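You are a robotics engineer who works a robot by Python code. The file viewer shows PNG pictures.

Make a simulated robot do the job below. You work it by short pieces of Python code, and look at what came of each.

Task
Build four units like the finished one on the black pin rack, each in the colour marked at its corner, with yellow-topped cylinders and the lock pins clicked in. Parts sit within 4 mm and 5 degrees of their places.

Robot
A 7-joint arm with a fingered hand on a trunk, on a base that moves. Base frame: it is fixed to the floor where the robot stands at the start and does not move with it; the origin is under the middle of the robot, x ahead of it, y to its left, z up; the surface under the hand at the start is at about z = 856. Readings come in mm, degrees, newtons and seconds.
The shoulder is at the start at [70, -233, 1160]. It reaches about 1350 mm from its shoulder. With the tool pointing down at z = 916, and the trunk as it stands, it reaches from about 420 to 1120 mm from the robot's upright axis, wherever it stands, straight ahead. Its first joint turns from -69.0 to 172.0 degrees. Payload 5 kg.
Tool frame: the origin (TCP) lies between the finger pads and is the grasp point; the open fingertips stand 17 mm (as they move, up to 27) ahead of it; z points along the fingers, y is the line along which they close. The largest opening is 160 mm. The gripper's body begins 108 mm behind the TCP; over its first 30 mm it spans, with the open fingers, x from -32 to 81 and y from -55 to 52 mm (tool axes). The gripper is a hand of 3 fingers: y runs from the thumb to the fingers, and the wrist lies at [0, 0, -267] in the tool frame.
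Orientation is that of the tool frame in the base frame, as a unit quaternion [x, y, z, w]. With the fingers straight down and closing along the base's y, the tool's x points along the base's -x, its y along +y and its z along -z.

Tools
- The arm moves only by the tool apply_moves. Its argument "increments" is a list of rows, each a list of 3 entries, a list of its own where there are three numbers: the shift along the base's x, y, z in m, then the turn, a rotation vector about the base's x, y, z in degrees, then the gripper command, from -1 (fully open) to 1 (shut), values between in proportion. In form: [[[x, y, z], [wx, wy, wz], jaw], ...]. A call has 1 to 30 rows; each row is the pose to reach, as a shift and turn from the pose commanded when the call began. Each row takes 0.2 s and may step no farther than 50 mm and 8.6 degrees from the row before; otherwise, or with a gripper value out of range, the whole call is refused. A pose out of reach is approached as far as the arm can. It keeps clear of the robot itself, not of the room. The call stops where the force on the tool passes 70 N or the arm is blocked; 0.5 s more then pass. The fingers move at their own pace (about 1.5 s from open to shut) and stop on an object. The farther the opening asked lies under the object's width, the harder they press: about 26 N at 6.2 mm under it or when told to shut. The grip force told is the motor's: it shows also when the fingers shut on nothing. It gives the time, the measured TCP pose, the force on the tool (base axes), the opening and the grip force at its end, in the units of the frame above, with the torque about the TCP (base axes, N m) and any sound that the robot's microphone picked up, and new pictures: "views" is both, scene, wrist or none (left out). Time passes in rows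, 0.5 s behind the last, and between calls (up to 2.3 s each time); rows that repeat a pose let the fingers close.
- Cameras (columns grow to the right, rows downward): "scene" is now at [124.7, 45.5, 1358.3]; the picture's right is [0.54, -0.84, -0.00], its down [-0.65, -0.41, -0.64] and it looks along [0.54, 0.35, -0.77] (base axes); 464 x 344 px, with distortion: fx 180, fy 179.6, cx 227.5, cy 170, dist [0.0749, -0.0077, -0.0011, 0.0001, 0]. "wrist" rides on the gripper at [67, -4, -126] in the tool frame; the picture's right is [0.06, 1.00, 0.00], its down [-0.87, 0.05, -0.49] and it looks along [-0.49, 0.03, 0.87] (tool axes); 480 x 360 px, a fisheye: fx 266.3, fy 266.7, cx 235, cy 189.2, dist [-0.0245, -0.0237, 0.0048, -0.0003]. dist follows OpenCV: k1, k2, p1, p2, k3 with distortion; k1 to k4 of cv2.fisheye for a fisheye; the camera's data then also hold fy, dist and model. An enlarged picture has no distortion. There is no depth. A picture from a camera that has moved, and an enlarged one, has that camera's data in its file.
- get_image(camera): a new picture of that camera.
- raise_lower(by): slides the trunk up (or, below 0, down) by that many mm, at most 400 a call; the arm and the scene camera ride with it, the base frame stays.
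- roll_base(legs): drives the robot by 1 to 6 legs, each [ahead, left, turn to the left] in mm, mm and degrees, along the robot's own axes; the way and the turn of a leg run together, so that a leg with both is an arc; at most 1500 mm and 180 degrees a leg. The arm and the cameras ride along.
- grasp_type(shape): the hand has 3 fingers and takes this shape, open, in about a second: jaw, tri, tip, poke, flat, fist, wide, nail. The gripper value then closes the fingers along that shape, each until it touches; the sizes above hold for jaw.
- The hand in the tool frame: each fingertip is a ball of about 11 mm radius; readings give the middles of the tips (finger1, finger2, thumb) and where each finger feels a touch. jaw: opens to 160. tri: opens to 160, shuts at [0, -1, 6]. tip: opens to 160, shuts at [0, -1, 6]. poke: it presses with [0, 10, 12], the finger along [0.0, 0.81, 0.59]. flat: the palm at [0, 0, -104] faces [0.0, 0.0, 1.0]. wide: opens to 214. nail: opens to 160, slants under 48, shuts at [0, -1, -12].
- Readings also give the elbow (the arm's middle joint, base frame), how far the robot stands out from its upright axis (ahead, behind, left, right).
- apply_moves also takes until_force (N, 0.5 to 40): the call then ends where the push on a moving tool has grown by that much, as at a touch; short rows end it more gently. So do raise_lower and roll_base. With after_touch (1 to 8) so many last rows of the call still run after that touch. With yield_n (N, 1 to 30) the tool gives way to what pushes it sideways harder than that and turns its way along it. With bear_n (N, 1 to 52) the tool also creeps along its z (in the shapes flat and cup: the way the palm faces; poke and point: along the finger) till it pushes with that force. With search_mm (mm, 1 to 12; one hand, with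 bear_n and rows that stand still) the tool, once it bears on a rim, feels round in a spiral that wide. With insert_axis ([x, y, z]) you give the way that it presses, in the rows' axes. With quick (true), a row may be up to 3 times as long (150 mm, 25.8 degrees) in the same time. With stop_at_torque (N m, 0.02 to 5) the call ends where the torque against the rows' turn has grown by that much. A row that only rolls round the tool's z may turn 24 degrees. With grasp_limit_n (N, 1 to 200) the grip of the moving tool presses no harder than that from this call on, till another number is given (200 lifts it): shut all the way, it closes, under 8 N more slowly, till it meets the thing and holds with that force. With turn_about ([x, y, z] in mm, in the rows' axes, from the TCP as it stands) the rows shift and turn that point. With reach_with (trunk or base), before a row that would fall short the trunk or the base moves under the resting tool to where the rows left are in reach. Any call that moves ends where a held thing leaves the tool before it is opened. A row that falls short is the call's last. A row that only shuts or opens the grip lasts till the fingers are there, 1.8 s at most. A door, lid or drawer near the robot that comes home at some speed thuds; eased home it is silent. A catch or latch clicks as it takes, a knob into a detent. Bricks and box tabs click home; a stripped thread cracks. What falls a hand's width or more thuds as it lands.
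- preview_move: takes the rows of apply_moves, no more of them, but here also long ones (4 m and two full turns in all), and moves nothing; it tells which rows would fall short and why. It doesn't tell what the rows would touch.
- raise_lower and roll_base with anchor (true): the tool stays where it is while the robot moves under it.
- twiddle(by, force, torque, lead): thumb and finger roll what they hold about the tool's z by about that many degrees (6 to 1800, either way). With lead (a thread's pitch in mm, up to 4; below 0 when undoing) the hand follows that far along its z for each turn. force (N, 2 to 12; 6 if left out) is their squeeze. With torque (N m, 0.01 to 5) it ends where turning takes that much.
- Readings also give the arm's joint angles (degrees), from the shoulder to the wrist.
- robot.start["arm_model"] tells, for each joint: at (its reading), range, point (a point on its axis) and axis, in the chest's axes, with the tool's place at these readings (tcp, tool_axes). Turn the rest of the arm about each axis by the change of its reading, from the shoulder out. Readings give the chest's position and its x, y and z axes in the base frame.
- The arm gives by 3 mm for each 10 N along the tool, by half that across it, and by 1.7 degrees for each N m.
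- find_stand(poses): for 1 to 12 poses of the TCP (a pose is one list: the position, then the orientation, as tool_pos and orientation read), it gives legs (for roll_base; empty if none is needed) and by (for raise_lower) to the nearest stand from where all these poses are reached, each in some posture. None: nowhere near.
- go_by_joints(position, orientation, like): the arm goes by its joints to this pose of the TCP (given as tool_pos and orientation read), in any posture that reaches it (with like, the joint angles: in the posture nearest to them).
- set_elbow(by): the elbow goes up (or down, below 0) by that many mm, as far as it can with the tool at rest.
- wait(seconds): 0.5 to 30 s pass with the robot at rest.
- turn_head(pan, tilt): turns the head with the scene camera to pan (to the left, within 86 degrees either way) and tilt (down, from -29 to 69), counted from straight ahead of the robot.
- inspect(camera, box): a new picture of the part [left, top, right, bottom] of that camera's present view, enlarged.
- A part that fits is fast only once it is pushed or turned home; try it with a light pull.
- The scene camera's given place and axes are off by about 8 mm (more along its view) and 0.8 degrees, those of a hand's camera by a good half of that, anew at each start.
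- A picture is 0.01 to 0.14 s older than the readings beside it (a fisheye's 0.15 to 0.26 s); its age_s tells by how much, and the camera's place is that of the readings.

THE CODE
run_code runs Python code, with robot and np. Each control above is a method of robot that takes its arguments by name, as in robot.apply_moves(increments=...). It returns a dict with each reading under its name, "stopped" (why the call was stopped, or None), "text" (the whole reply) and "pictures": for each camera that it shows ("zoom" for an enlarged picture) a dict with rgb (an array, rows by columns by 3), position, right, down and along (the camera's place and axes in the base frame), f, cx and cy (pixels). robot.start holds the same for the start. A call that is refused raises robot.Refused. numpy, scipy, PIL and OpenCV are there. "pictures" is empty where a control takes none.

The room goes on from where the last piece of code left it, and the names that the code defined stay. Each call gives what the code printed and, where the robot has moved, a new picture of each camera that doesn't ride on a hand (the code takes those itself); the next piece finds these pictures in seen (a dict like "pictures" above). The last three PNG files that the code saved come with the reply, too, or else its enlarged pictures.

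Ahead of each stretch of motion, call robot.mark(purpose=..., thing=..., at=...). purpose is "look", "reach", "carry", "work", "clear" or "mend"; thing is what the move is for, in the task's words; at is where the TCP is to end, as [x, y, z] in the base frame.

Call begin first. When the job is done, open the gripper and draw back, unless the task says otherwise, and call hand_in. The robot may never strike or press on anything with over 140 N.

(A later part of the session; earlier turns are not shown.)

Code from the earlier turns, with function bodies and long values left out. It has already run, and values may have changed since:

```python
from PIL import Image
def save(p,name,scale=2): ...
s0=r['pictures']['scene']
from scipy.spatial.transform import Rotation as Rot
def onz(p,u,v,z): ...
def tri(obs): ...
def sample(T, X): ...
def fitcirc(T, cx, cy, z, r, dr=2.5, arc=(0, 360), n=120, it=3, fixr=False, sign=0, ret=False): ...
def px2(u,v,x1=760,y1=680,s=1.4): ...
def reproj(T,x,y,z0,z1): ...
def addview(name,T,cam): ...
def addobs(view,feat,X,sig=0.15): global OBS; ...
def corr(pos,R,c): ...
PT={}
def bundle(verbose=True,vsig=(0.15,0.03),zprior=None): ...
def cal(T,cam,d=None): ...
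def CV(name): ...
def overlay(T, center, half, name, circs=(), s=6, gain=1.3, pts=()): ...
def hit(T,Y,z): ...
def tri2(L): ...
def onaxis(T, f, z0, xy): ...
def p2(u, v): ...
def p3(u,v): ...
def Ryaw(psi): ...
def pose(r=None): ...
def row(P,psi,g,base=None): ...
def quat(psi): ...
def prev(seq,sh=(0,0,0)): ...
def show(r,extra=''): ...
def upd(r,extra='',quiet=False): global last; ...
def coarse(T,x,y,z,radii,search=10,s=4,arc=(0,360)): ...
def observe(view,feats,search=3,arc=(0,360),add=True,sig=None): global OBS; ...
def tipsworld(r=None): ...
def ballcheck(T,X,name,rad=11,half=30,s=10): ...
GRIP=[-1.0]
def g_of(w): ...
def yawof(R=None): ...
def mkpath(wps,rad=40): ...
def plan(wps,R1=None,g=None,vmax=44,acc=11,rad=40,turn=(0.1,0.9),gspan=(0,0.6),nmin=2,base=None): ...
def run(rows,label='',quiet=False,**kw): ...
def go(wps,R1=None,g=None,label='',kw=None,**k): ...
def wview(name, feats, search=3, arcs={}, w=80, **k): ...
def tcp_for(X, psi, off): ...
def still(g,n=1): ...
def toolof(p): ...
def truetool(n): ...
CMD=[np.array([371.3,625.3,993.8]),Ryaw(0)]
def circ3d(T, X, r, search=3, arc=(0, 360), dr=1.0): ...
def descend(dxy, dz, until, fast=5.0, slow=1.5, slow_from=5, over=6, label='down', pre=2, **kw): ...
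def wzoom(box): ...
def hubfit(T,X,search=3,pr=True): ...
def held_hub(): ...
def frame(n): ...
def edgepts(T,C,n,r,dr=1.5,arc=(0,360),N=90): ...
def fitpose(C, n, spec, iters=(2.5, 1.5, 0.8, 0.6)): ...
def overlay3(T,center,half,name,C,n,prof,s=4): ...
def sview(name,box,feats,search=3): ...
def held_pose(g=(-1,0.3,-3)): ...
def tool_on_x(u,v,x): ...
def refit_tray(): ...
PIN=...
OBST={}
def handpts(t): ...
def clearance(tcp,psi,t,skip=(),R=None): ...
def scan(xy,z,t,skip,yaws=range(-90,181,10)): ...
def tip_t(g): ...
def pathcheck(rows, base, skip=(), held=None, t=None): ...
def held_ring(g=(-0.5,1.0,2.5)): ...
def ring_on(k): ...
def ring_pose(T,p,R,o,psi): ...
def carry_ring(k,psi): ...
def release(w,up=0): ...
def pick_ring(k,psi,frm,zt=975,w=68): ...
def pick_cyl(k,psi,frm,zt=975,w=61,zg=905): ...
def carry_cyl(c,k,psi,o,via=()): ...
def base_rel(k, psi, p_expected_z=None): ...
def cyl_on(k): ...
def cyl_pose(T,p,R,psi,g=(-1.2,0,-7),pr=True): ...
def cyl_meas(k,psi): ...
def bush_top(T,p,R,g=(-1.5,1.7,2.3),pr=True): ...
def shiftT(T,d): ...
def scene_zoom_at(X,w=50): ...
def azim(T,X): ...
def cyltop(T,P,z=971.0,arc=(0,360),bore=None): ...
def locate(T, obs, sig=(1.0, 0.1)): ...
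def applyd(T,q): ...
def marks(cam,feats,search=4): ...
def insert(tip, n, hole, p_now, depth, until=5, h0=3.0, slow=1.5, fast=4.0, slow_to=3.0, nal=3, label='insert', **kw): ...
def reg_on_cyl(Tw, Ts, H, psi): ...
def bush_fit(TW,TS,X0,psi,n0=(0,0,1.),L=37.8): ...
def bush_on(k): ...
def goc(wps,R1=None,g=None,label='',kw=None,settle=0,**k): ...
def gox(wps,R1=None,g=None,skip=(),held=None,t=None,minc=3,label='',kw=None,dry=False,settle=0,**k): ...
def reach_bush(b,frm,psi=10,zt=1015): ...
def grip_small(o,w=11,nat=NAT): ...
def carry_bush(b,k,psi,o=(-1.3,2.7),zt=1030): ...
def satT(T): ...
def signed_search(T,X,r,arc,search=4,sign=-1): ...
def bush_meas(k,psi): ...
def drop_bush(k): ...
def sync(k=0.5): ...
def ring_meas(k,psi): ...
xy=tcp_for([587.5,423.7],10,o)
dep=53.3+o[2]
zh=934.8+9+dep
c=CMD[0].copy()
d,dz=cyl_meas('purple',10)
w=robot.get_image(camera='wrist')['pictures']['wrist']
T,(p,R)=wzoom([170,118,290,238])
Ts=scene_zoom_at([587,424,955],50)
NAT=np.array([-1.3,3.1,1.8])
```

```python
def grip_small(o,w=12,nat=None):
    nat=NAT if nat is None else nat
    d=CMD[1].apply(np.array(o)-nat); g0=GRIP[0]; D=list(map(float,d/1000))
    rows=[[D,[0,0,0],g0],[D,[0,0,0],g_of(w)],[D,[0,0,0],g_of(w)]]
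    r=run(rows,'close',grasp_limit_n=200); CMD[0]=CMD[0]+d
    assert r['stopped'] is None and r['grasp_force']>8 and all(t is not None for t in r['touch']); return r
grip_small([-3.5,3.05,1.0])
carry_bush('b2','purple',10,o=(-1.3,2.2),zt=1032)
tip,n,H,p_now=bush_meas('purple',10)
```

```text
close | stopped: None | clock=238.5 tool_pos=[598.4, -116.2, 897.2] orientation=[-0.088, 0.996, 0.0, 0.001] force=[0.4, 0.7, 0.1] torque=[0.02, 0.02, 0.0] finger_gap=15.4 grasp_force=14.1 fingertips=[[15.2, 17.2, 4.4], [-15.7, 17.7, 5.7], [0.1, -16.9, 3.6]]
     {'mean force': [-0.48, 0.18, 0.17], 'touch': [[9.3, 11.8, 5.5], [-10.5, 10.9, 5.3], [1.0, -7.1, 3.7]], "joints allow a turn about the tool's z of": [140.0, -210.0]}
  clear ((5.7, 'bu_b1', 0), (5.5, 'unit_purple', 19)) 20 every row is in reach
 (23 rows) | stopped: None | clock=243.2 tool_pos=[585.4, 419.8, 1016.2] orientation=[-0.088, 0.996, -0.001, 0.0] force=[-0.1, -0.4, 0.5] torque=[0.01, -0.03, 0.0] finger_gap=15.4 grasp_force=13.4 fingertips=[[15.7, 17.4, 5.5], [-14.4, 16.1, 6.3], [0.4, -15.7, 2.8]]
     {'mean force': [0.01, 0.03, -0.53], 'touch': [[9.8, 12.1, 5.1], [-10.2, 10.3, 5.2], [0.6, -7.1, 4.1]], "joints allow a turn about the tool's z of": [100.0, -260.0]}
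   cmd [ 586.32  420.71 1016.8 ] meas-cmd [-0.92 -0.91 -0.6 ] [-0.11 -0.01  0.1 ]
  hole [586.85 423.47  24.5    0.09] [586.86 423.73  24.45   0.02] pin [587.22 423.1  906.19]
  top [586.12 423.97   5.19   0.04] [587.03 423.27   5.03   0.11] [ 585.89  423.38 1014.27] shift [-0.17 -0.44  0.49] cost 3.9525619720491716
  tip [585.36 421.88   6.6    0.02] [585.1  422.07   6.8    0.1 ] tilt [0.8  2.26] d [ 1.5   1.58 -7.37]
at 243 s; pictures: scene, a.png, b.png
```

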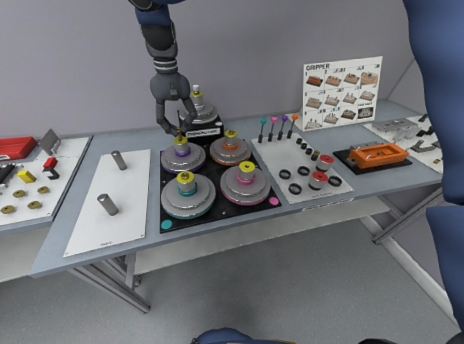

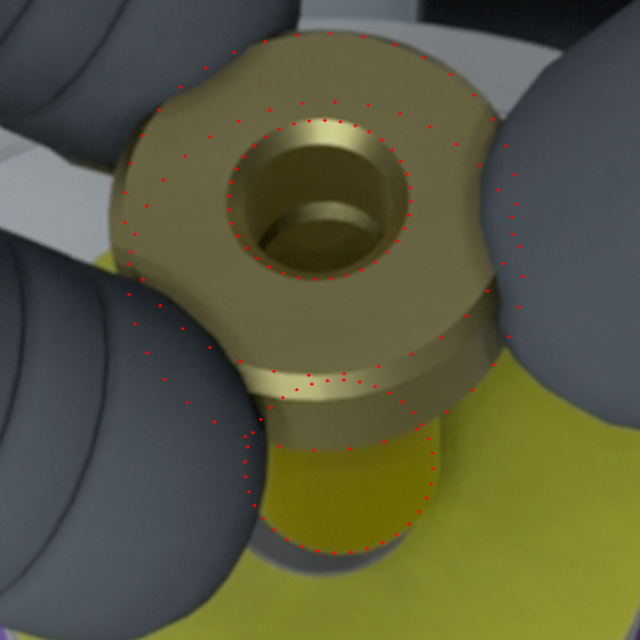

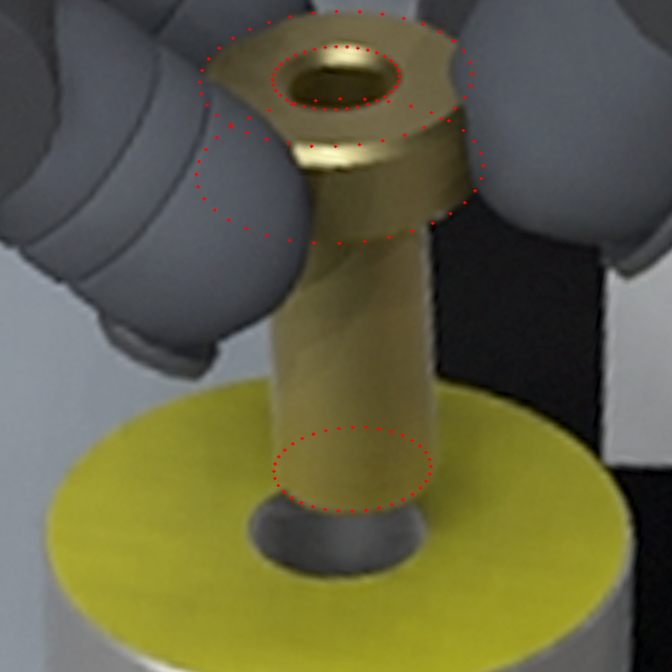

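```python
r=insert(tip,n,H,p_now,20.0,until=9)
if r['stopped'] is None: drop_bush('purple')
else:
    Ts=scene_zoom_at([H[0],H[1],985],40); Image.fromarray(Ts[0]['rgb']).resize((928,696)).save('a.png')
```

```text
insert (12) | stopped: None | clock=246.0 tool_pos=[587.0, 420.6, 988.3] orientation=[-0.089, 0.996, 0.019, 0.004] force=[0.4, -0.1, -0.1] torque=[0.04, -0.02, 0.0] finger_gap=15.3 grasp_force=13.8 fingertips=[[14.8, 15.7, 5.4], [-14.4, 16.1, 6.3], [0.4, -15.7, 2.8]]
     {'touch': [[8.6, 10.3, 4.9], [-10.4, 10.1, 5.7], [0.9, -7.2, 3.3]], "joints allow a turn about the tool's z of": [100.0, -270.0]}
   left to go -0.7832596948006767
open | stopped: None | clock=247.3 tool_pos=[587.0, 420.7, 988.4] orientation=[-0.089, 0.996, 0.019, 0.004] force=[-0.5, -0.5, 0.5] torque=[0.02, 0.01, 0.03] finger_gap=34.6 grasp_force=0.0 fingertips=[[14.8, 26.0, 6.1], [-15.3, 27.0, 5.7], [0.6, -28.3, 3.9]]
     {'mean force': [0.14, -0.04, -0.24], "joints allow a turn about the tool's z of": [100.0, -270.0]}
at 247 s; pictures: scene, a.png
```

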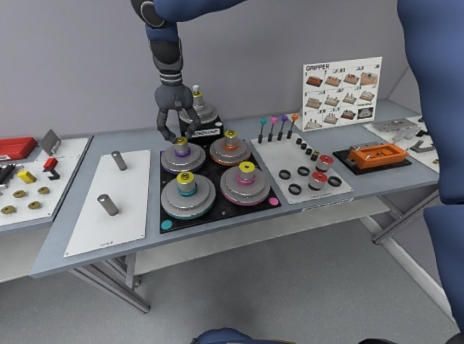

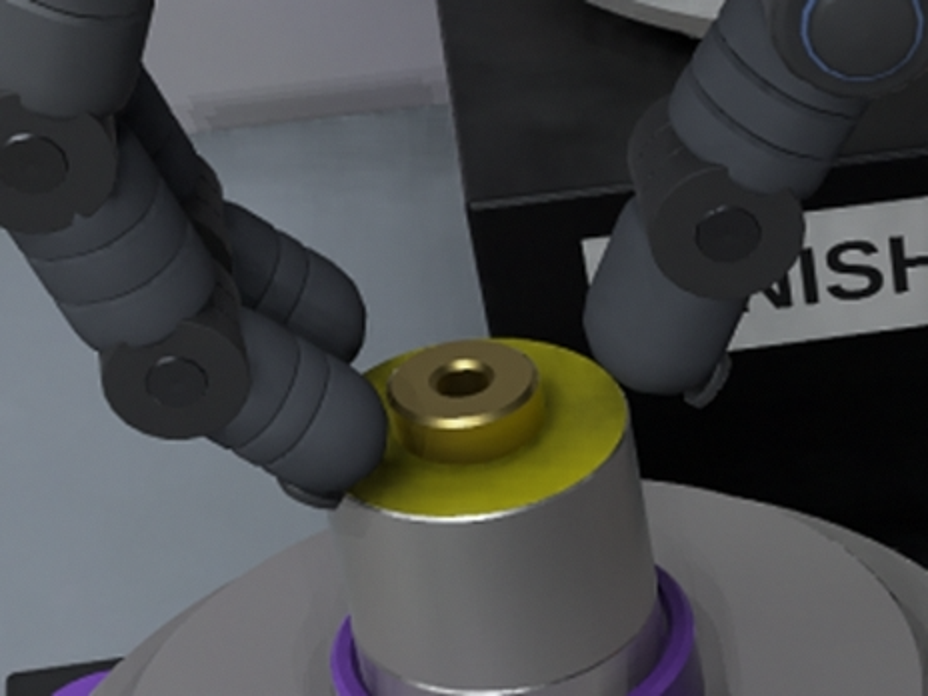

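```python
NAT=np.array([-1.3,3.3,1.8])
o=reach_bush('b1','purple',zt=1018)
```

```text
clear ((11.8, 'c_r2', 18), (1000000000.0, None, None)) 21 every row is in reach
 (23 rows) | stopped: None | clock=252.0 tool_pos=[555.7, -124.1, 895.9] orientation=[-0.086, 0.996, 0.0, 0.002] force=[-1.1, 0.0, 0.5] torque=[0.03, 0.01, -0.01] finger_gap=34.9 grasp_force=0.1 fingertips=[[14.5, 26.5, 5.3], [-15.3, 27.0, 5.7], [0.8, -28.5, 3.9]]
     {'mean force': [0.05, 0.18, -0.37], "joints allow a turn about the tool's z of": [130.0, -210.0]}
   cmd [ 556.06 -122.61  896.78] meas-cmd [-0.36 -1.49 -0.88] [ 0.02 -0.23 -0.13]
  bush [ 559.37 -118.31    5.28    0.04] [ 559.54 -118.16   11.47    0.18] tool [-4.76  4.14  1.81]
  in tool [-4.76  4.14  1.81] by size [-2.66  4.02 -1.88]
at 252 s; pictures: scene, b.png
```

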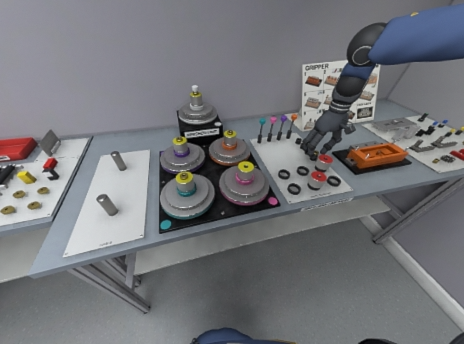

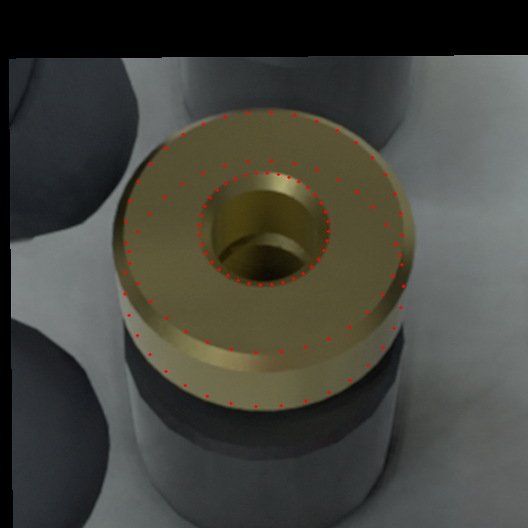

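```python
grip_small([-3.5,4.07,-0.2])
carry_bush('b1','pink',10,o=(-1.3,2.2),zt=1026)
tip,n,H,p_now=bush_meas('pink',10)
```

```text
close | stopped: None | clock=253.6 tool_pos=[558.0, -120.8, 896.5] orientation=[-0.086, 0.996, 0.0, 0.002] force=[-0.3, 0.7, 0.2] torque=[0.01, 0.01, -0.02] finger_gap=15.5 grasp_force=15.5 fingertips=[[14.2, 16.1, 4.5], [-14.8, 16.4, 6.4], [-0.7, -17.0, 3.4]]
     {'mean force': [0.04, 0.52, 0.11], 'touch': [[8.8, 11.6, 5.1], [-9.7, 10.7, 4.7], [1.6, -7.8, 4.7]], "joints allow a turn about the tool's z of": [130.0, -210.0]}
  clear ((10.6, 'bu_b2', 0), (5.5, 'unit_pink', 15)) 16 every row is in reach
 (19 rows) | stopped: None | clock=257.5 tool_pos=[422.5, 202.1, 1016.7] orientation=[-0.085, 0.996, 0.0, 0.001] force=[-0.1, -0.8, -0.3] torque=[-0.01, -0.02, 0.0] finger_gap=14.7 grasp_force=8.5 fingertips=[[15.0, 15.5, 5.7], [-15.5, 15.3, 6.1], [-0.2, -17.5, 3.5]]
     {'mean force': [0.0, 0.0, -0.38], 'touch': [[8.6, 10.2, 5.1], [-9.6, 9.8, 6.8], [1.9, -8.4, 3.3]], "joints allow a turn about the tool's z of": [90.0, -250.0]}
   cmd [ 421.65  201.04 1016.8 ] meas-cmd [ 0.85  1.06 -0.1 ] [ 0.01 -0.11 -0.24]
  hole [422.27 204.09  24.5    0.01] [422.74 203.93  24.45   0.02] pin [422.55 203.43 906.18]
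  top [422.14 204.41   5.21   0.02] [421.77 204.26   5.15   0.07] [ 421.44  204.45 1015.28] shift [-0.46  0.13 -0.08] cost 0.4865241795996066
  tip [421.74 203.89   6.6    0.01] [421.19 204.17   6.8    0.08] tilt [-0.46  0.84] d [ 0.53  0.2  -8.38]
at 258 s; pictures: scene, a.png, b.png
```

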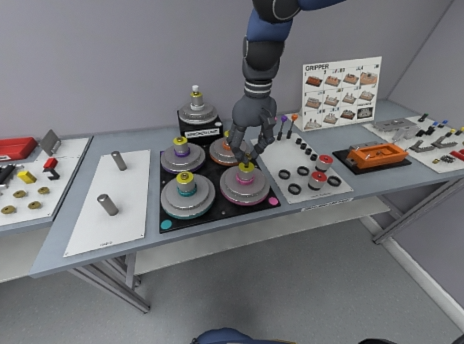

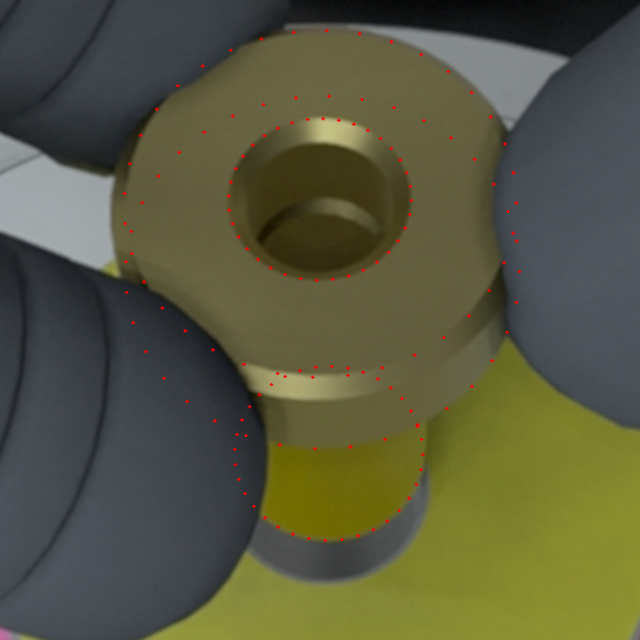

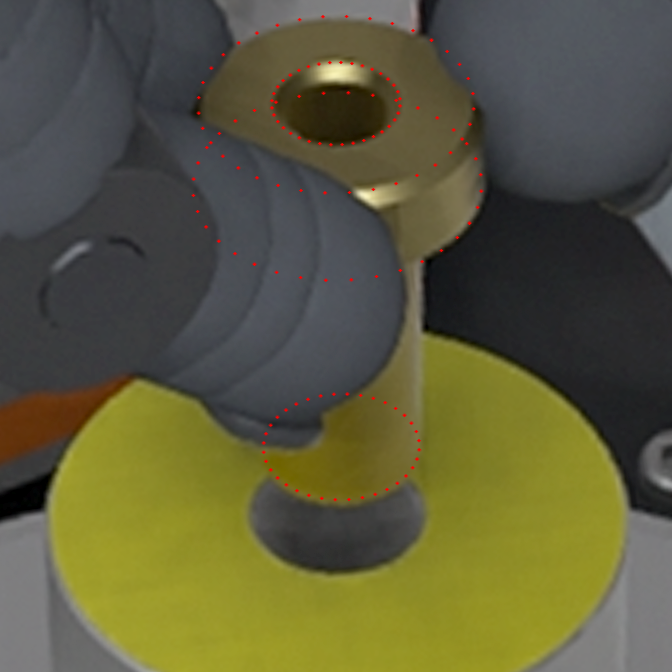

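```python
r=insert(tip,n,H,p_now,20.0,until=8)
if r['stopped'] is None: drop_bush('pink')
else:
    Ts=scene_zoom_at([H[0],H[1],985],40); Image.fromarray(Ts[0]['rgb']).resize((928,696)).save('a.png')
```

```text
insert (12) | stopped: stopped in row 9: the force on the tool changed by as much as was asked; the commanded pose now lies on the row's line, as far along as the tool got | clock=259.8 tool_pos=[424.0, 201.6, 1009.0] orientation=[-0.085, 0.996, 0.007, -0.004] force=[0.7, 0.2, 3.2] torque=[0.01, -0.01, 0.03] finger_gap=14.4 grasp_force=11.7 fingertips=[[15.0, 15.5, 5.7], [-15.5, 15.3, 6.1], [-0.1, -16.9, 3.3]]
     {'touch': [[8.3, 11.4, 5.3], [-10.3, 10.1, 4.6], [2.2, -8.7, 4.7]], "joints allow a turn about the tool's z of": [90.0, -250.0], 'stopped in row 9': "the force on the tool changed by as much as was asked; the commanded pose now lies on the row's line, as far along as the tool got"}
   left to go 20.64610368425724
at 260 s; pictures: scene, a.png
```

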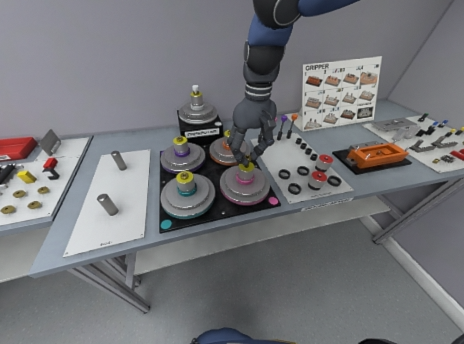

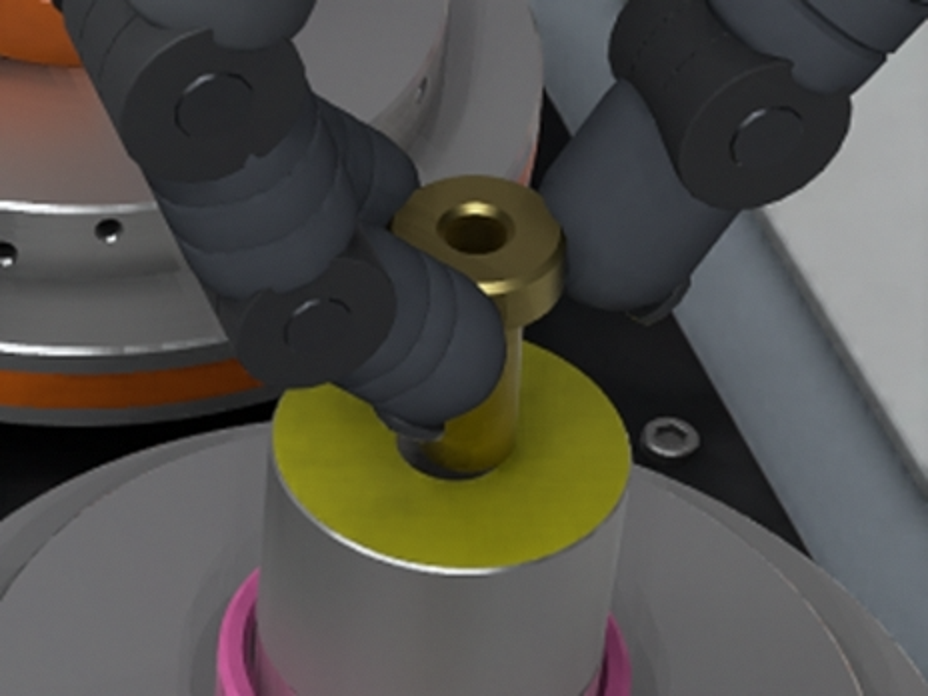

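```python
tip,n,H,p_now=bush_meas('pink',10)
```

```text
hole [422.2  203.97  24.5    0.01] [422.72 203.53  24.45   0.02] pin [422.55 203.43 906.18]
  top [424.05 204.04   5.22   0.06] [424.37 203.43   5.23   0.11] [ 422.67  204.12 1007.68] shift [-0.8   0.3   0.59] cost 2.7001046156580735
  tip [422.39 201.78   6.6    0.02] [422.68 202.54   6.8    0.1 ] tilt [0.42 3.55] d [-0.2   2.2  -0.78]
at 260 s; pictures: a.png, b.png
```

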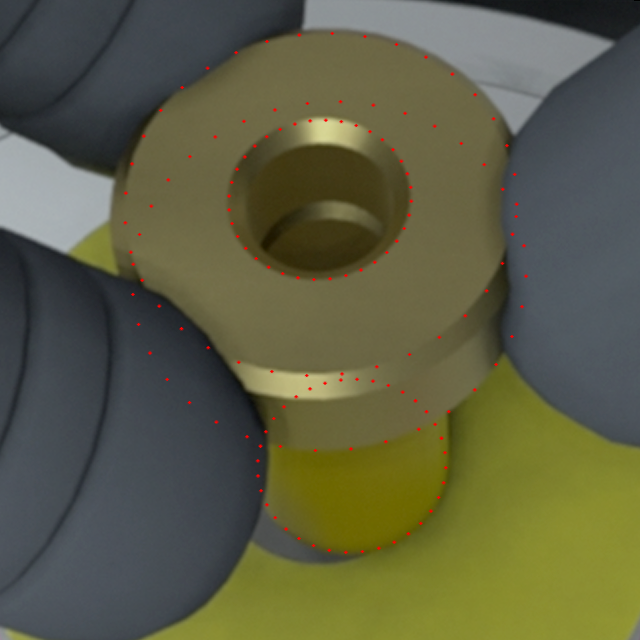

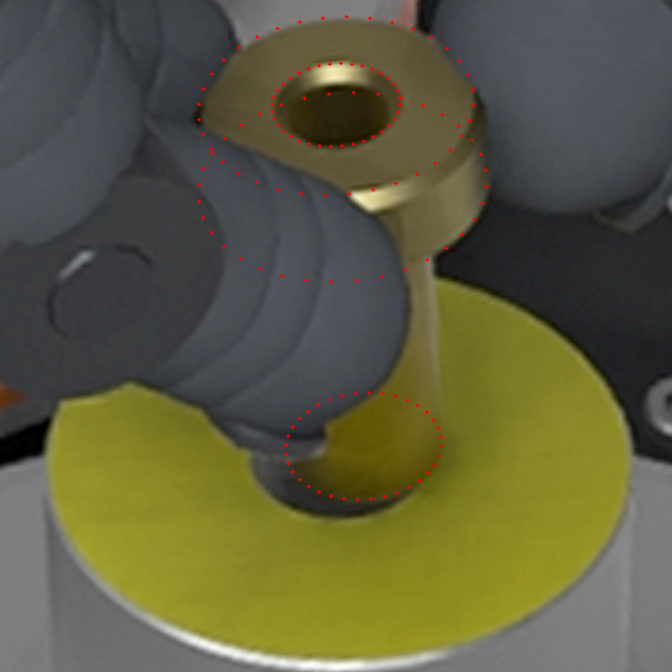

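```python
robot.mark(purpose='mend',thing='brass bush',at=[423.0,202.0,988.0])
g=GRIP[0]
r=run([[[0,0.0005,0.002],[0,0,0],g],[[0,0.001,0.0035],[0,0,0],g],[[0,0.001,0.0035],[0,0,0],g],[[0,0.001,0.0035],[0,0,0],g],[[0,0.001,0.0035],[0,0,0],g]],'ease up'); CMD[0]=CMD[0]+[0,1,3.5]; sync(0.3)
tip,n,H,p_now=bush_meas('pink',10)
```

```text
ease up | stopped: None | clock=261.2 tool_pos=[422.2, 200.8, 1009.6] orientation=[-0.085, 0.996, 0.007, -0.004] force=[0.1, 0.1, 0.0] torque=[-0.03, -0.04, -0.02] finger_gap=14.7 grasp_force=11.1 fingertips=[[14.6, 15.6, 4.5], [-15.5, 15.3, 6.1], [0.4, -17.6, 3.4]]
     {'mean force': [0.12, -0.46, -0.32], 'touch': [[7.6, 10.6, 5.2], [-9.7, 9.0, 5.5], [2.2, -8.6, 5.2]], "joints allow a turn about the tool's z of": [90.0, -250.0]}
  hole [422.21 203.97  24.5    0.01] [423.49 202.96  24.45   0.01] pin [422.55 203.43 906.18]
  top [424.51 202.92   5.17   0.04] [424.42 203.2    5.17   0.1 ] [ 422.61  203.74 1009.29] shift [-1.8   0.87  1.33] cost 1.6113453214594944
  tip [421.42 202.14   6.6    0.02] [421.59 202.37   6.8    0.1 ] tilt [1.8  2.43] d [ 0.79  1.83 -2.39]
at 261 s; pictures: scene, a.png, b.png
```

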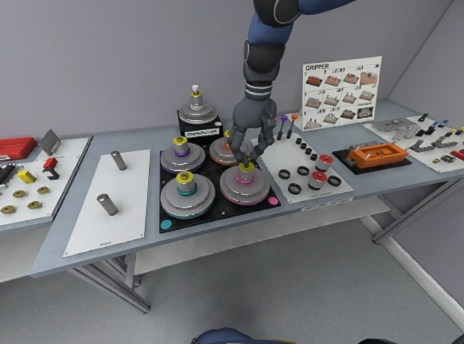

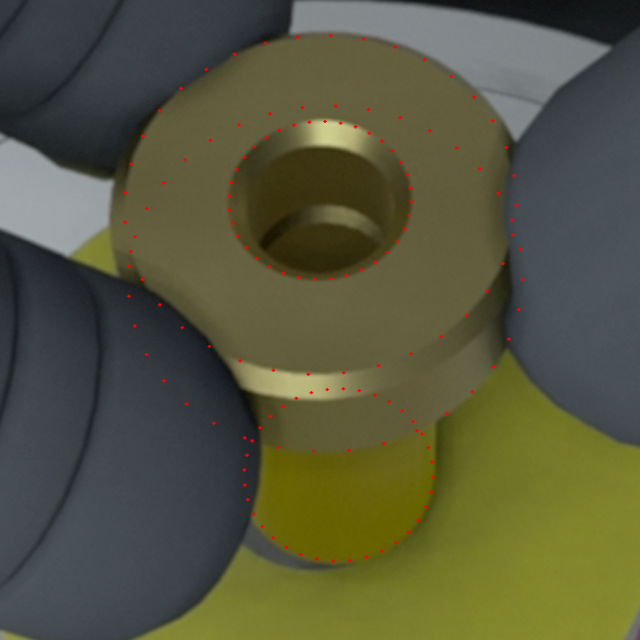

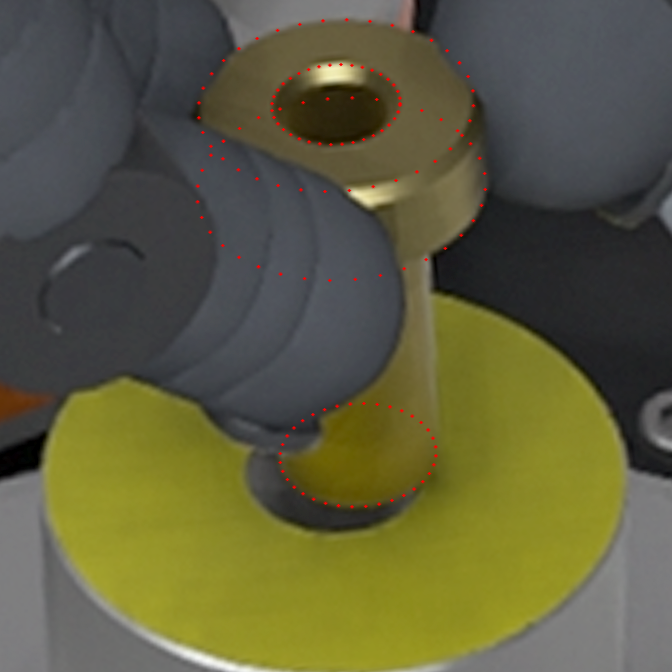

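```python
def align(tip,n,hole,p_now,h0=1.2,nal=2,settle=3,k=1.0):
    rv=np.degrees(np.cross(n,[0,0,1.])); Rr=Rot.from_rotvec(rv,degrees=True); arm=p_now-tip
    tgt=hole+[0,0,h0]; tgt[:2]=tip[:2]+k*(tgt[:2]-tip[:2]); rows=[]
    for i in range(1,nal+1):
        s=i/nal; tp=tip+(tgt-tip)*s
        rows.append([list(map(float,(tp+Rot.from_rotvec(rv*s,degrees=True).apply(arm)-p_now)/1000)),list(map(float,rv*s)),GRIP[0]])
    r=run(rows+[rows[-1]]*settle,'align'); CMD[1]=Rr*CMD[1]; CMD[0]=CMD[0]+np.array(rows[-1][0])*1000; return r
align(tip,n,H,p_now,k=0.8)
tip,n,H,p_now=bush_meas('pink',10)
```

```text
align | stopped: None | clock=262.4 tool_pos=[422.5, 201.1, 1009.9] orientation=[-0.085, 0.996, 0.028, 0.015] force=[0.0, -0.6, -0.3] torque=[0.01, 0.04, 0.02] finger_gap=13.7 grasp_force=7.9 fingertips=[[14.6, 15.6, 4.5], [-15.5, 15.3, 6.1], [0.4, -17.6, 3.4]]
     {'mean force': [-0.14, 0.04, -0.85], 'touch': [[8.3, 11.3, 4.1], [-9.9, 9.2, 5.5], [2.4, -7.7, 4.9]], "joints allow a turn about the tool's z of": [90.0, -250.0]}
  hole [422.35 203.92  24.5    0.01] [421.36 203.52  24.45   0.01] pin [422.55 203.43 906.18]
  top [422.3  203.31   5.24   0.02] [423.75 202.71   5.18   0.08] [ 422.42  203.31 1008.52] shift [0.83 0.29 0.22] cost 2.9220794593242605
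  tip [422.76 203.68   6.6    0.01] [422.25 203.59   6.8    0.08] tilt [-0.52 -0.57] d [-0.41  0.24 -1.62]
at 262 s; pictures: scene, a.png, b.png
```

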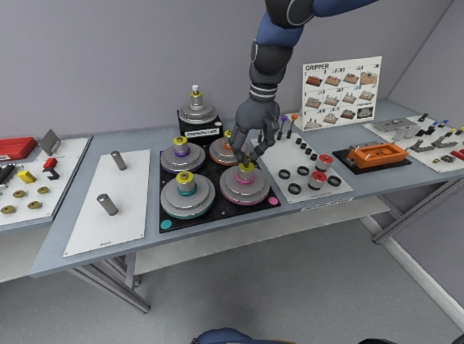

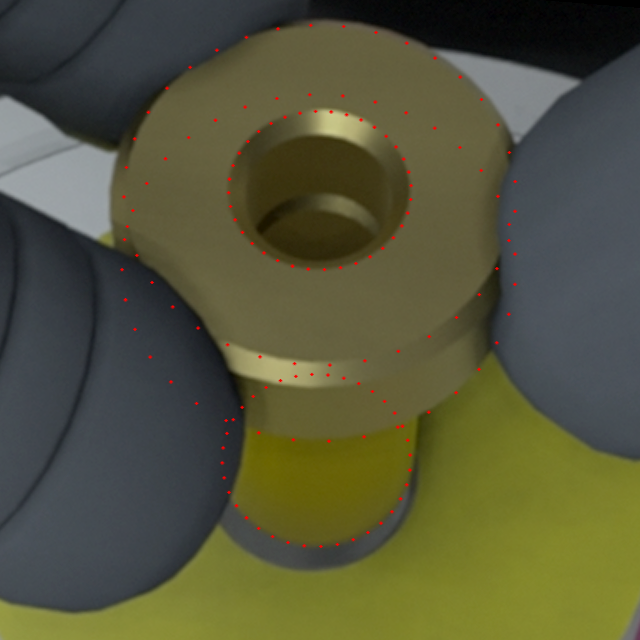

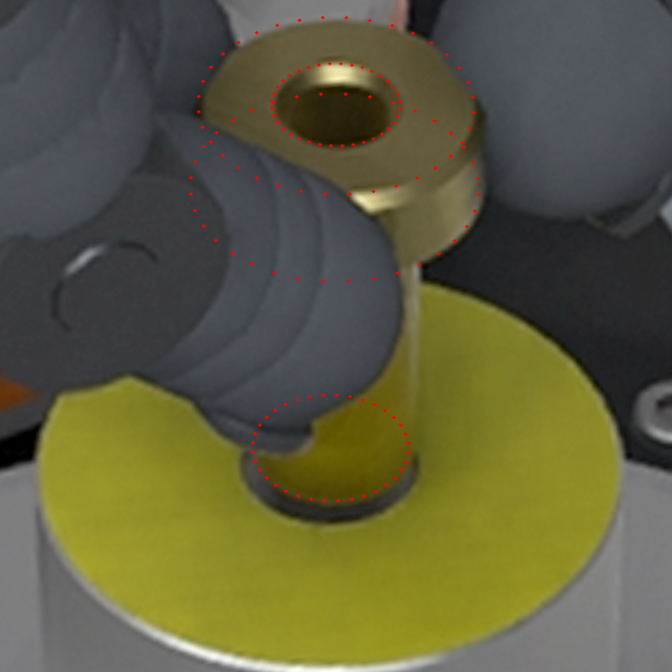

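```python
def feed(zs,dxy=(0,0),until=8,label='feed',**kw):
    rows=[[[dxy[0]/1000,dxy[1]/1000,-z/1000],[0,0,0],GRIP[0]] for z in zs]
    r=run(rows,label,until_force=until,**kw)
    CMD[0]=CMD[0]+[dxy[0],dxy[1],-zs[-1]] if r['stopped'] is None else np.array([CMD[0][0]+dxy[0],CMD[0][1]+dxy[1],pose()[0][2]])
    return r
robot.mark(purpose='carry',thing='brass bush',at=[422.5,201.0,989.0])
r=feed([1,2.2,3.5,5,8,11.5,15,18,20.5],(-0.15,0.25),7)
if r['stopped'] is None: drop_bush('pink')
else:
    Ts=scene_zoom_at([H[0],H[1],985],40); Image.fromarray(Ts[0]['rgb']).resize((928,696)).save('a.png')
```

```text
feed | stopped: None | clock=264.7 tool_pos=[421.9, 201.2, 989.1] orientation=[-0.085, 0.996, 0.029, 0.014] force=[0.6, 0.2, -0.3] torque=[0.04, -0.02, 0.0] finger_gap=14.7 grasp_force=9.0 fingertips=[[15.0, 16.0, 6.2], [-15.5, 15.3, 6.1], [0.4, -17.6, 3.4]]
     {'touch': [[7.9, 10.9, 4.2], [-10.1, 8.2, 4.9], [1.0, -8.8, 5.2]], "joints allow a turn about the tool's z of": [90.0, -250.0]}
open | stopped: None | clock=265.9 tool_pos=[422.0, 201.2, 989.3] orientation=[-0.085, 0.996, 0.029, 0.014] force=[-0.6, 0.0, 0.9] torque=[-0.02, 0.0, 0.0] finger_gap=34.2 grasp_force=0.1 fingertips=[[14.7, 26.4, 5.9], [-14.8, 25.6, 5.6], [0.0, -28.6, 4.9]]
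     {'mean force': [0.06, 0.01, 0.1], "joints allow a turn about the tool's z of": [90.0, -250.0]}
at 266 s; pictures: scene, a.png
```

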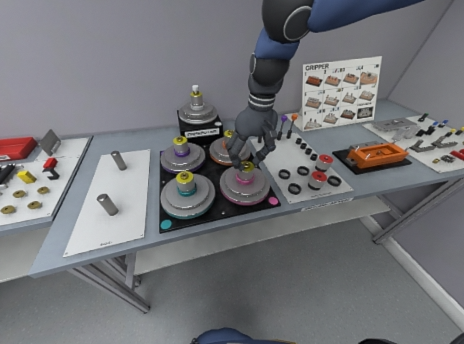

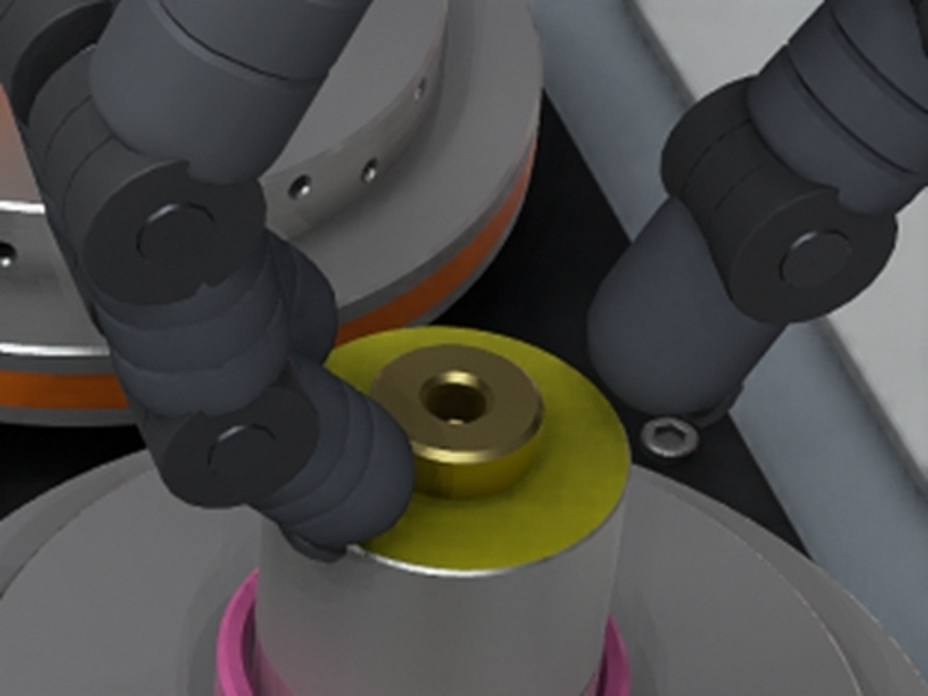

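```python
S0=CV('S0');S1=CV('S1')
_,fA=overlay(S0,[790,375,1050],(45,55),'a.png',s=7)
_,fB=overlay(S1,[790,375,1050],(45,55),'b.png',s=7)
x,y=PIN['teal']
overlay3(S0,[x+1,y,920],(25,65),'c.png',np.array([x+0.7,y,975.7]),[0,0,1.],[(0,11),(-1,12),(-15,12),(-25,6.5),(-25,3.7),(-84,9.2),(-119.5,9.2)],s=7)
```

```text
at 266 s; pictures: a.png, b.png, c.png
```

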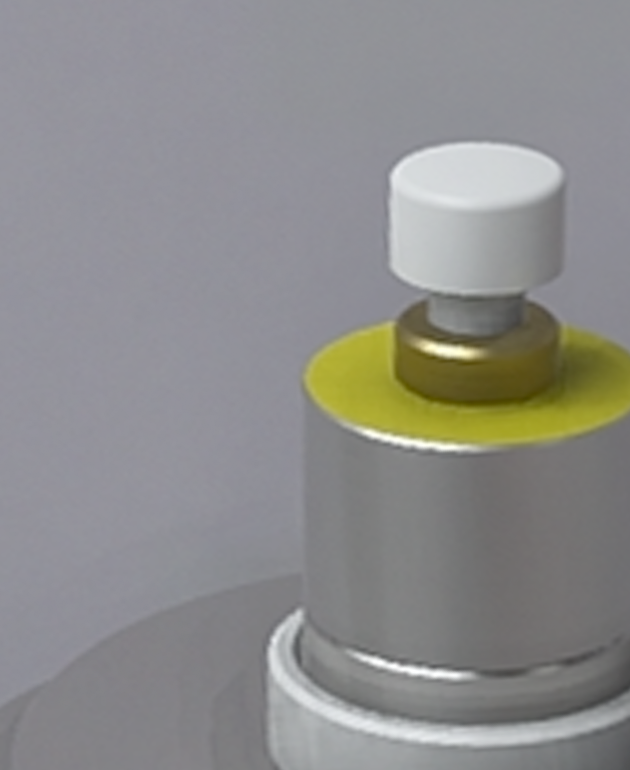

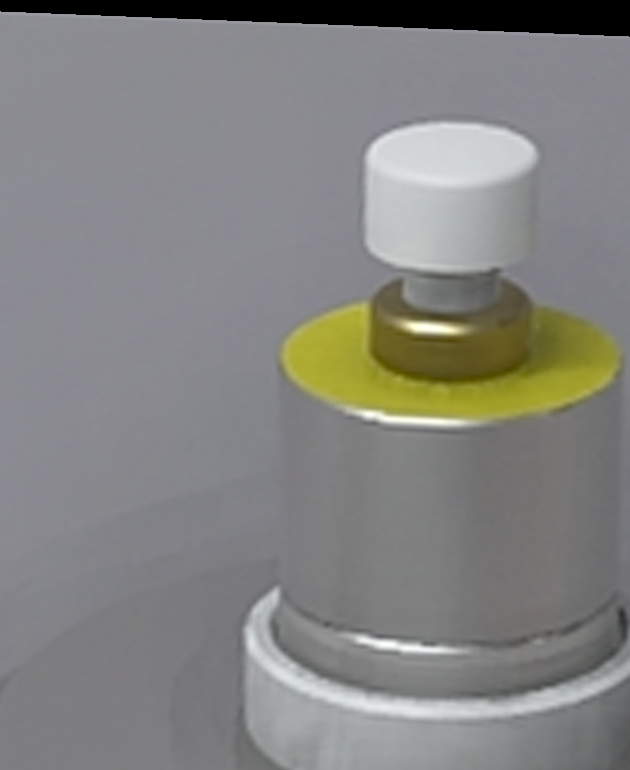

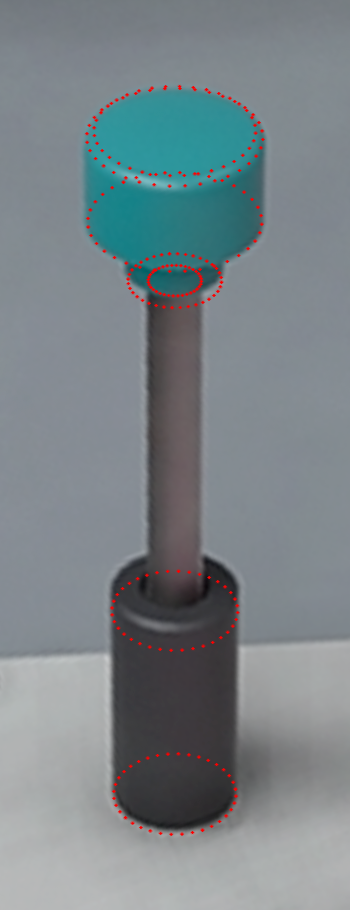

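```python
F1,e=tri2([(S0,fA(476,376)),(S1,fB(451,355))]); F2,e2=tri2([(S0,fA(477,176)),(S1,fB(452,155))]); print(F1,e,F2,e2,F2[2]-F1[2])
OBST['finished']=[(F1[0],F1[1],125,F1[2]-105),(F1[0],F1[1],86,F1[2]-58),(F1[0],F1[1],30,F2[2])]
s_now=cal([robot.get_image(camera='scene')['pictures']['scene']],'scene')[0]; s0c=cal([s0],'scene')[0]
print('poster corners',tri([(s0c,1298/3,219/3),(s_now,303.5,65)]),onz(s0c,1120/3,505/3,854),onz(s0c,1112/3,415/3,854))
print('wall foot',onz(s0c,1000/3,385/3,854),onz(s0c,600/3,278/3,854))
order=['teal','pink','purple','orange']
for i,k in enumerate(order): print(k,scan(PIN[k],974,27.5,['pin_'+q for q in order[:i+1]],range(0,111,10)))
print()
order2=order[::-1]
for i,k in enumerate(order2): print(k,scan(PIN[k],974,27.5,['pin_'+q for q in order2[:i+1]],range(0,111,10)))
for k in order: print('place',k,scan(PT['p_'+k][:2],998,27.5,['unit_'+k],range(0,111,10)))
```

```text
[ 804.06  356.11 1049.55] [0.07, 0.07] [ 803.83  356.22 1080.28] [0.02, 0.02] 30.732049014913855
poster corners (array([ 910.71, -139.6 , 1116.88]), array([0.72, 0.72])) [ 778.62 -165.61  854.  ] [ 954.4  -137.22  854.  ]
wall foot [945.46   3.05 854.  ] [871.11 688.03 854.  ]
teal 0:-6 10:-7 20:-5 30:-1 40:4 50:9 60:15 70:20 80:25 90:26 100:20 110:15
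pink 0:-6 10:-6 20:-5 30:-1 40:4 50:9 60:15 70:20 80:26 90:26 100:21 110:15
purple 0:-6 10:-6 20:-5 30:-1 40:4 50:9 60:15 70:20 80:25 90:26 100:20 110:15
orange 0:84 10:86 20:88 30:86 40:84 50:82 60:81 70:80 80:79 90:79 100:78 110:79

orange 0:-7 10:-4 20:-9 30:-10 40:-10 50:-5 60:1 70:6 80:12 90:17 100:22 110:28
purple 0:-7 10:-4 20:-9 30:-10 40:-10 50:-5 60:1 70:6 80:12 90:17 100:23 110:28
pink 0:-7 10:-4 20:-9 30:-10 40:-10 50:-5 60:1 70:6 80:12 90:17 100:22 110:28
teal 0:81 10:82 20:83 30:84 40:83 50:82 60:81 70:82 80:83 90:85 100:88 110:91
place teal 0:115 10:115 20:115 30:116 40:118 50:120 60:118 70:116 80:115 90:114 100:114 110:114
place pink 0:113 10:115 20:113 30:112 40:112 50:113 60:114 70:116 80:115 90:114 100:114 110:114
place purple 0:95 10:91 20:87 30:84 40:81 50:79 60:77 70:76 80:77 90:78 100:79 110:82
place orange 0:77 10:80 20:84 30:88 40:93 50:96 60:91 70:87 80:84 90:81 100:79 110:77
at 266 s; pictures: none, as the robot has not moved
```

```python
PNAT=np.array([-1.3,3.1,-1.5])
for k in PIN: PIN[k]=PIN[k]+np.array([0.7,0.0])
def head_top(T,p,R,psi,g,search=4):
    X=p+R.apply(g); arc=(psi-85,psi+85)
    x,y=coarse(T,X[0],X[1],X[2]-0.7,[12.0],search,s=6,arc=arc); f=fitcirc(T,x,y,X[2]-0.7,12.0,dr=0.7,arc=arc)
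    b=fitcirc(T,f[0],f[1],X[2]-14.2,12.15,dr=1.0,arc=(psi+135,psi+235),fixr=True)
    print('  head',f,'bottom edge',b); return np.array([f[0],f[1],X[2]]),f,b
def reach_pin(k,frm,psi=60,zt=1030):
    B=np.array([*PIN[k],975.7]); xy=tcp_for(B,psi,PNAT); zg=B[2]+PNAT[2]
    robot.mark(purpose='reach',thing=k+' lock pin',at=[*map(float,xy),float(zg)])
    gox([[CMD[0][0],CMD[0][1],zt],[*xy,zt],[*xy,zg]],psi,g_of(35),skip=['unit_'+frm,'pin_'+k],rad=[20,28],vmax=42,acc=9,turn=(0.1,0.75),gspan=(0.2,0.6),settle=2)
    T,(p,R)=wzoom([188,135,278,225]); X,f,b=head_top(T,p,R,psi,PNAT)
    c=T[0]['position']; Y=c+(X-c)*12.0/f[2]
    o=R.inv().apply(X-p); print('  in tool',o,'by size',R.inv().apply(Y-p))
    overlay3(T,X-[0,0,8],(22,22),'b.png',X,[0,0,1.],[(-0.7,12),(-14.2,12.15)],s=12)
    w=robot.get_image(camera='wrist')['pictures']['wrist']; save(w,'a.png')
    return o
o=reach_pin('teal','pink')
```

```text
clear ((14.3, 'pin_pink', 17), (1000000000.0, None, None)) 18 every row is in reach
 (20 rows) | stopped: None | clock=270.0 tool_pos=[703.7, 78.6, 973.3] orientation=[-0.5, 0.866, 0.0, 0.001] force=[0.0, 0.9, 0.5] torque=[0.02, -0.03, -0.02] finger_gap=33.7 grasp_force=0.0 fingertips=[[15.3, 27.7, 7.4], [-14.6, 28.1, 7.0], [0.6, -30.0, 5.5]]
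     {'mean force': [0.35, -0.07, 0.25], "joints allow a turn about the tool's z of": [180.0, -170.0]}
   cmd [702.03  75.72 974.2 ] meas-cmd [ 1.67  2.88 -0.9 ] [ 0.06 -0.1   0.  ]
  head [699.65  78.82  12.46   0.01] bottom edge [699.48  78.48  12.15   0.03]
  in tool [-1.43  3.14 -1.5 ] by size [ 1.15  3.03 -6.11]
at 270 s; pictures: scene, b.png, a.png
```

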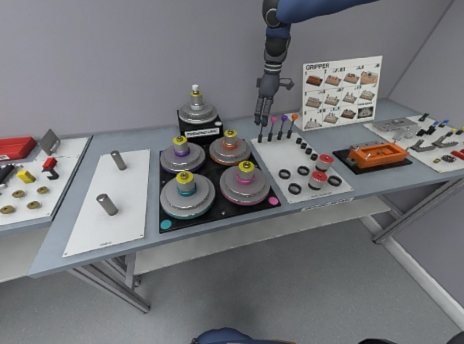

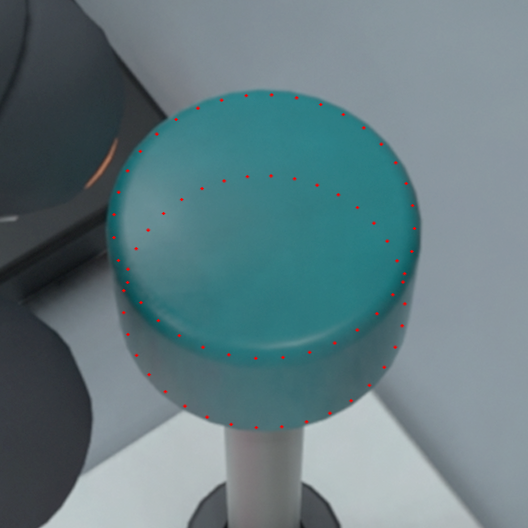

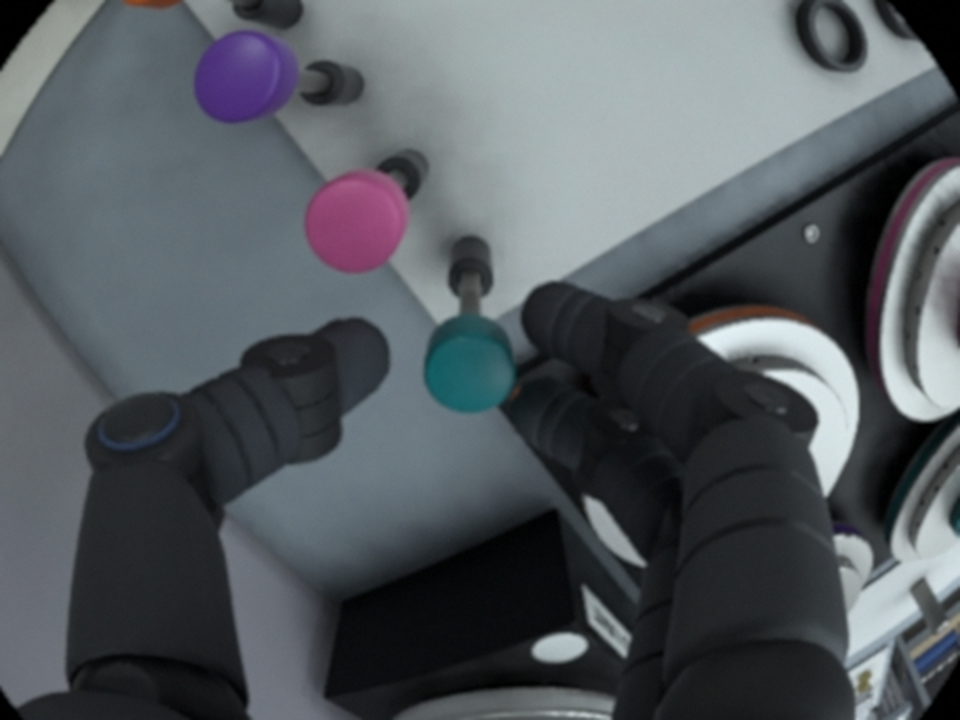

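```python
HOLE={'teal':np.array([394.9,396.5]),'orange':np.array([615.4,230.7]),'purple':np.array([586.85,423.5]),'pink':np.array([422.25,204.0])}
def grip_pin(o,w=11.5):
    d=CMD[1].apply(np.array([o[0]-PNAT[0],o[1]-PNAT[1],0])); D=list(map(float,d/1000))
    rows=([[D,[0,0,0],GRIP[0]]] if np.linalg.norm(d)>1 else [])+[[D,[0,0,0],g_of(w)],[D,[0,0,0],g_of(w)]]
    r=run(rows,'close',grasp_limit_n=200); CMD[0]=CMD[0]+d
    assert r['stopped'] is None and r['grasp_force']>8 and all(t is not None for t in r['touch']); return r
def carry_pin(k,psi=60,o=(-1.3,3.0),zt=1122,via=()):
    OBST['pin_'+k]=[(*PIN[k],9.3,892)]
    xy=tcp_for(HOLE[k],psi,o); zh=977.8+11+118
    robot.mark(purpose='carry',thing=k+' lock pin',at=[*map(float,xy),998.5])
    c=CMD[0].copy(); tg=np.array(via[0][:2]) if via else xy; u=(tg-c[:2])/np.linalg.norm(tg-c[:2])
    gox([[c[0],c[1],1075],[*(c[:2]+u*60),zt],*via,[*xy,zt],[*xy,zh]],psi,held=(5,118),t=16,skip=['pin_'+k],rad=[45,30]+[60]*len(via)+[14],vmax=40,acc=8,turn=(0.3,0.85),settle=3)
    w=robot.get_image(camera='wrist')['pictures']['wrist']; save(w,'c.png')
grip_pin(o)
carry_pin('teal')
Tw,(p,R)=wzoom([192,90,282,180]); H=np.array([*HOLE['teal'],977.8]); Ts=scene_zoom_at(H+[0,0,10],40)
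overlay(Tw,H+[0,0,10],(26,26),'a.png',s=14); overlay(Ts,H+[0,0,10],(30,30),'b.png',s=12)
```

```text
close | stopped: None | clock=271.4 tool_pos=[702.7, 77.1, 973.1] orientation=[-0.5, 0.866, 0.001, 0.0] force=[-0.3, 0.6, 0.8] torque=[0.0, 0.03, 0.0] finger_gap=16.9 grasp_force=25.3 fingertips=[[15.1, 16.4, 4.8], [-15.3, 16.6, 5.3], [-0.1, -18.8, 2.9]]
     {'touch': [[8.7, 11.1, 4.6], [-9.7, 10.3, 5.6], [-1.2, -8.8, 5.0]], "joints allow a turn about the tool's z of": [180.0, -170.0]}
  clear ((15.8, 'pin_pink', 0), (9.8, 'unit_teal', 19)) 20 every row is in reach
 (23 rows) | stopped: None | clock=276.1 tool_pos=[397.2, 394.3, 1107.0] orientation=[-0.5, 0.866, 0.001, 0.0] force=[0.8, -0.2, -0.7] torque=[0.0, 0.01, -0.02] finger_gap=16.1 grasp_force=18.8 fingertips=[[15.2, 15.9, 5.3], [-15.0, 17.3, 6.3], [-0.3, -17.1, 4.3]]
     {'mean force': [0.49, -0.01, -1.16], 'touch': [[8.2, 9.9, 6.5], [-10.2, 11.1, 6.3], [-0.2, -9.3, 3.8]], "joints allow a turn about the tool's z of": [130.0, -220.0]}
   cmd [ 396.85  393.87 1106.8 ] meas-cmd [0.35 0.43 0.2 ] [0.1  0.06 0.  ]
at 276 s; pictures: scene, c.png, a.png, b.png
```

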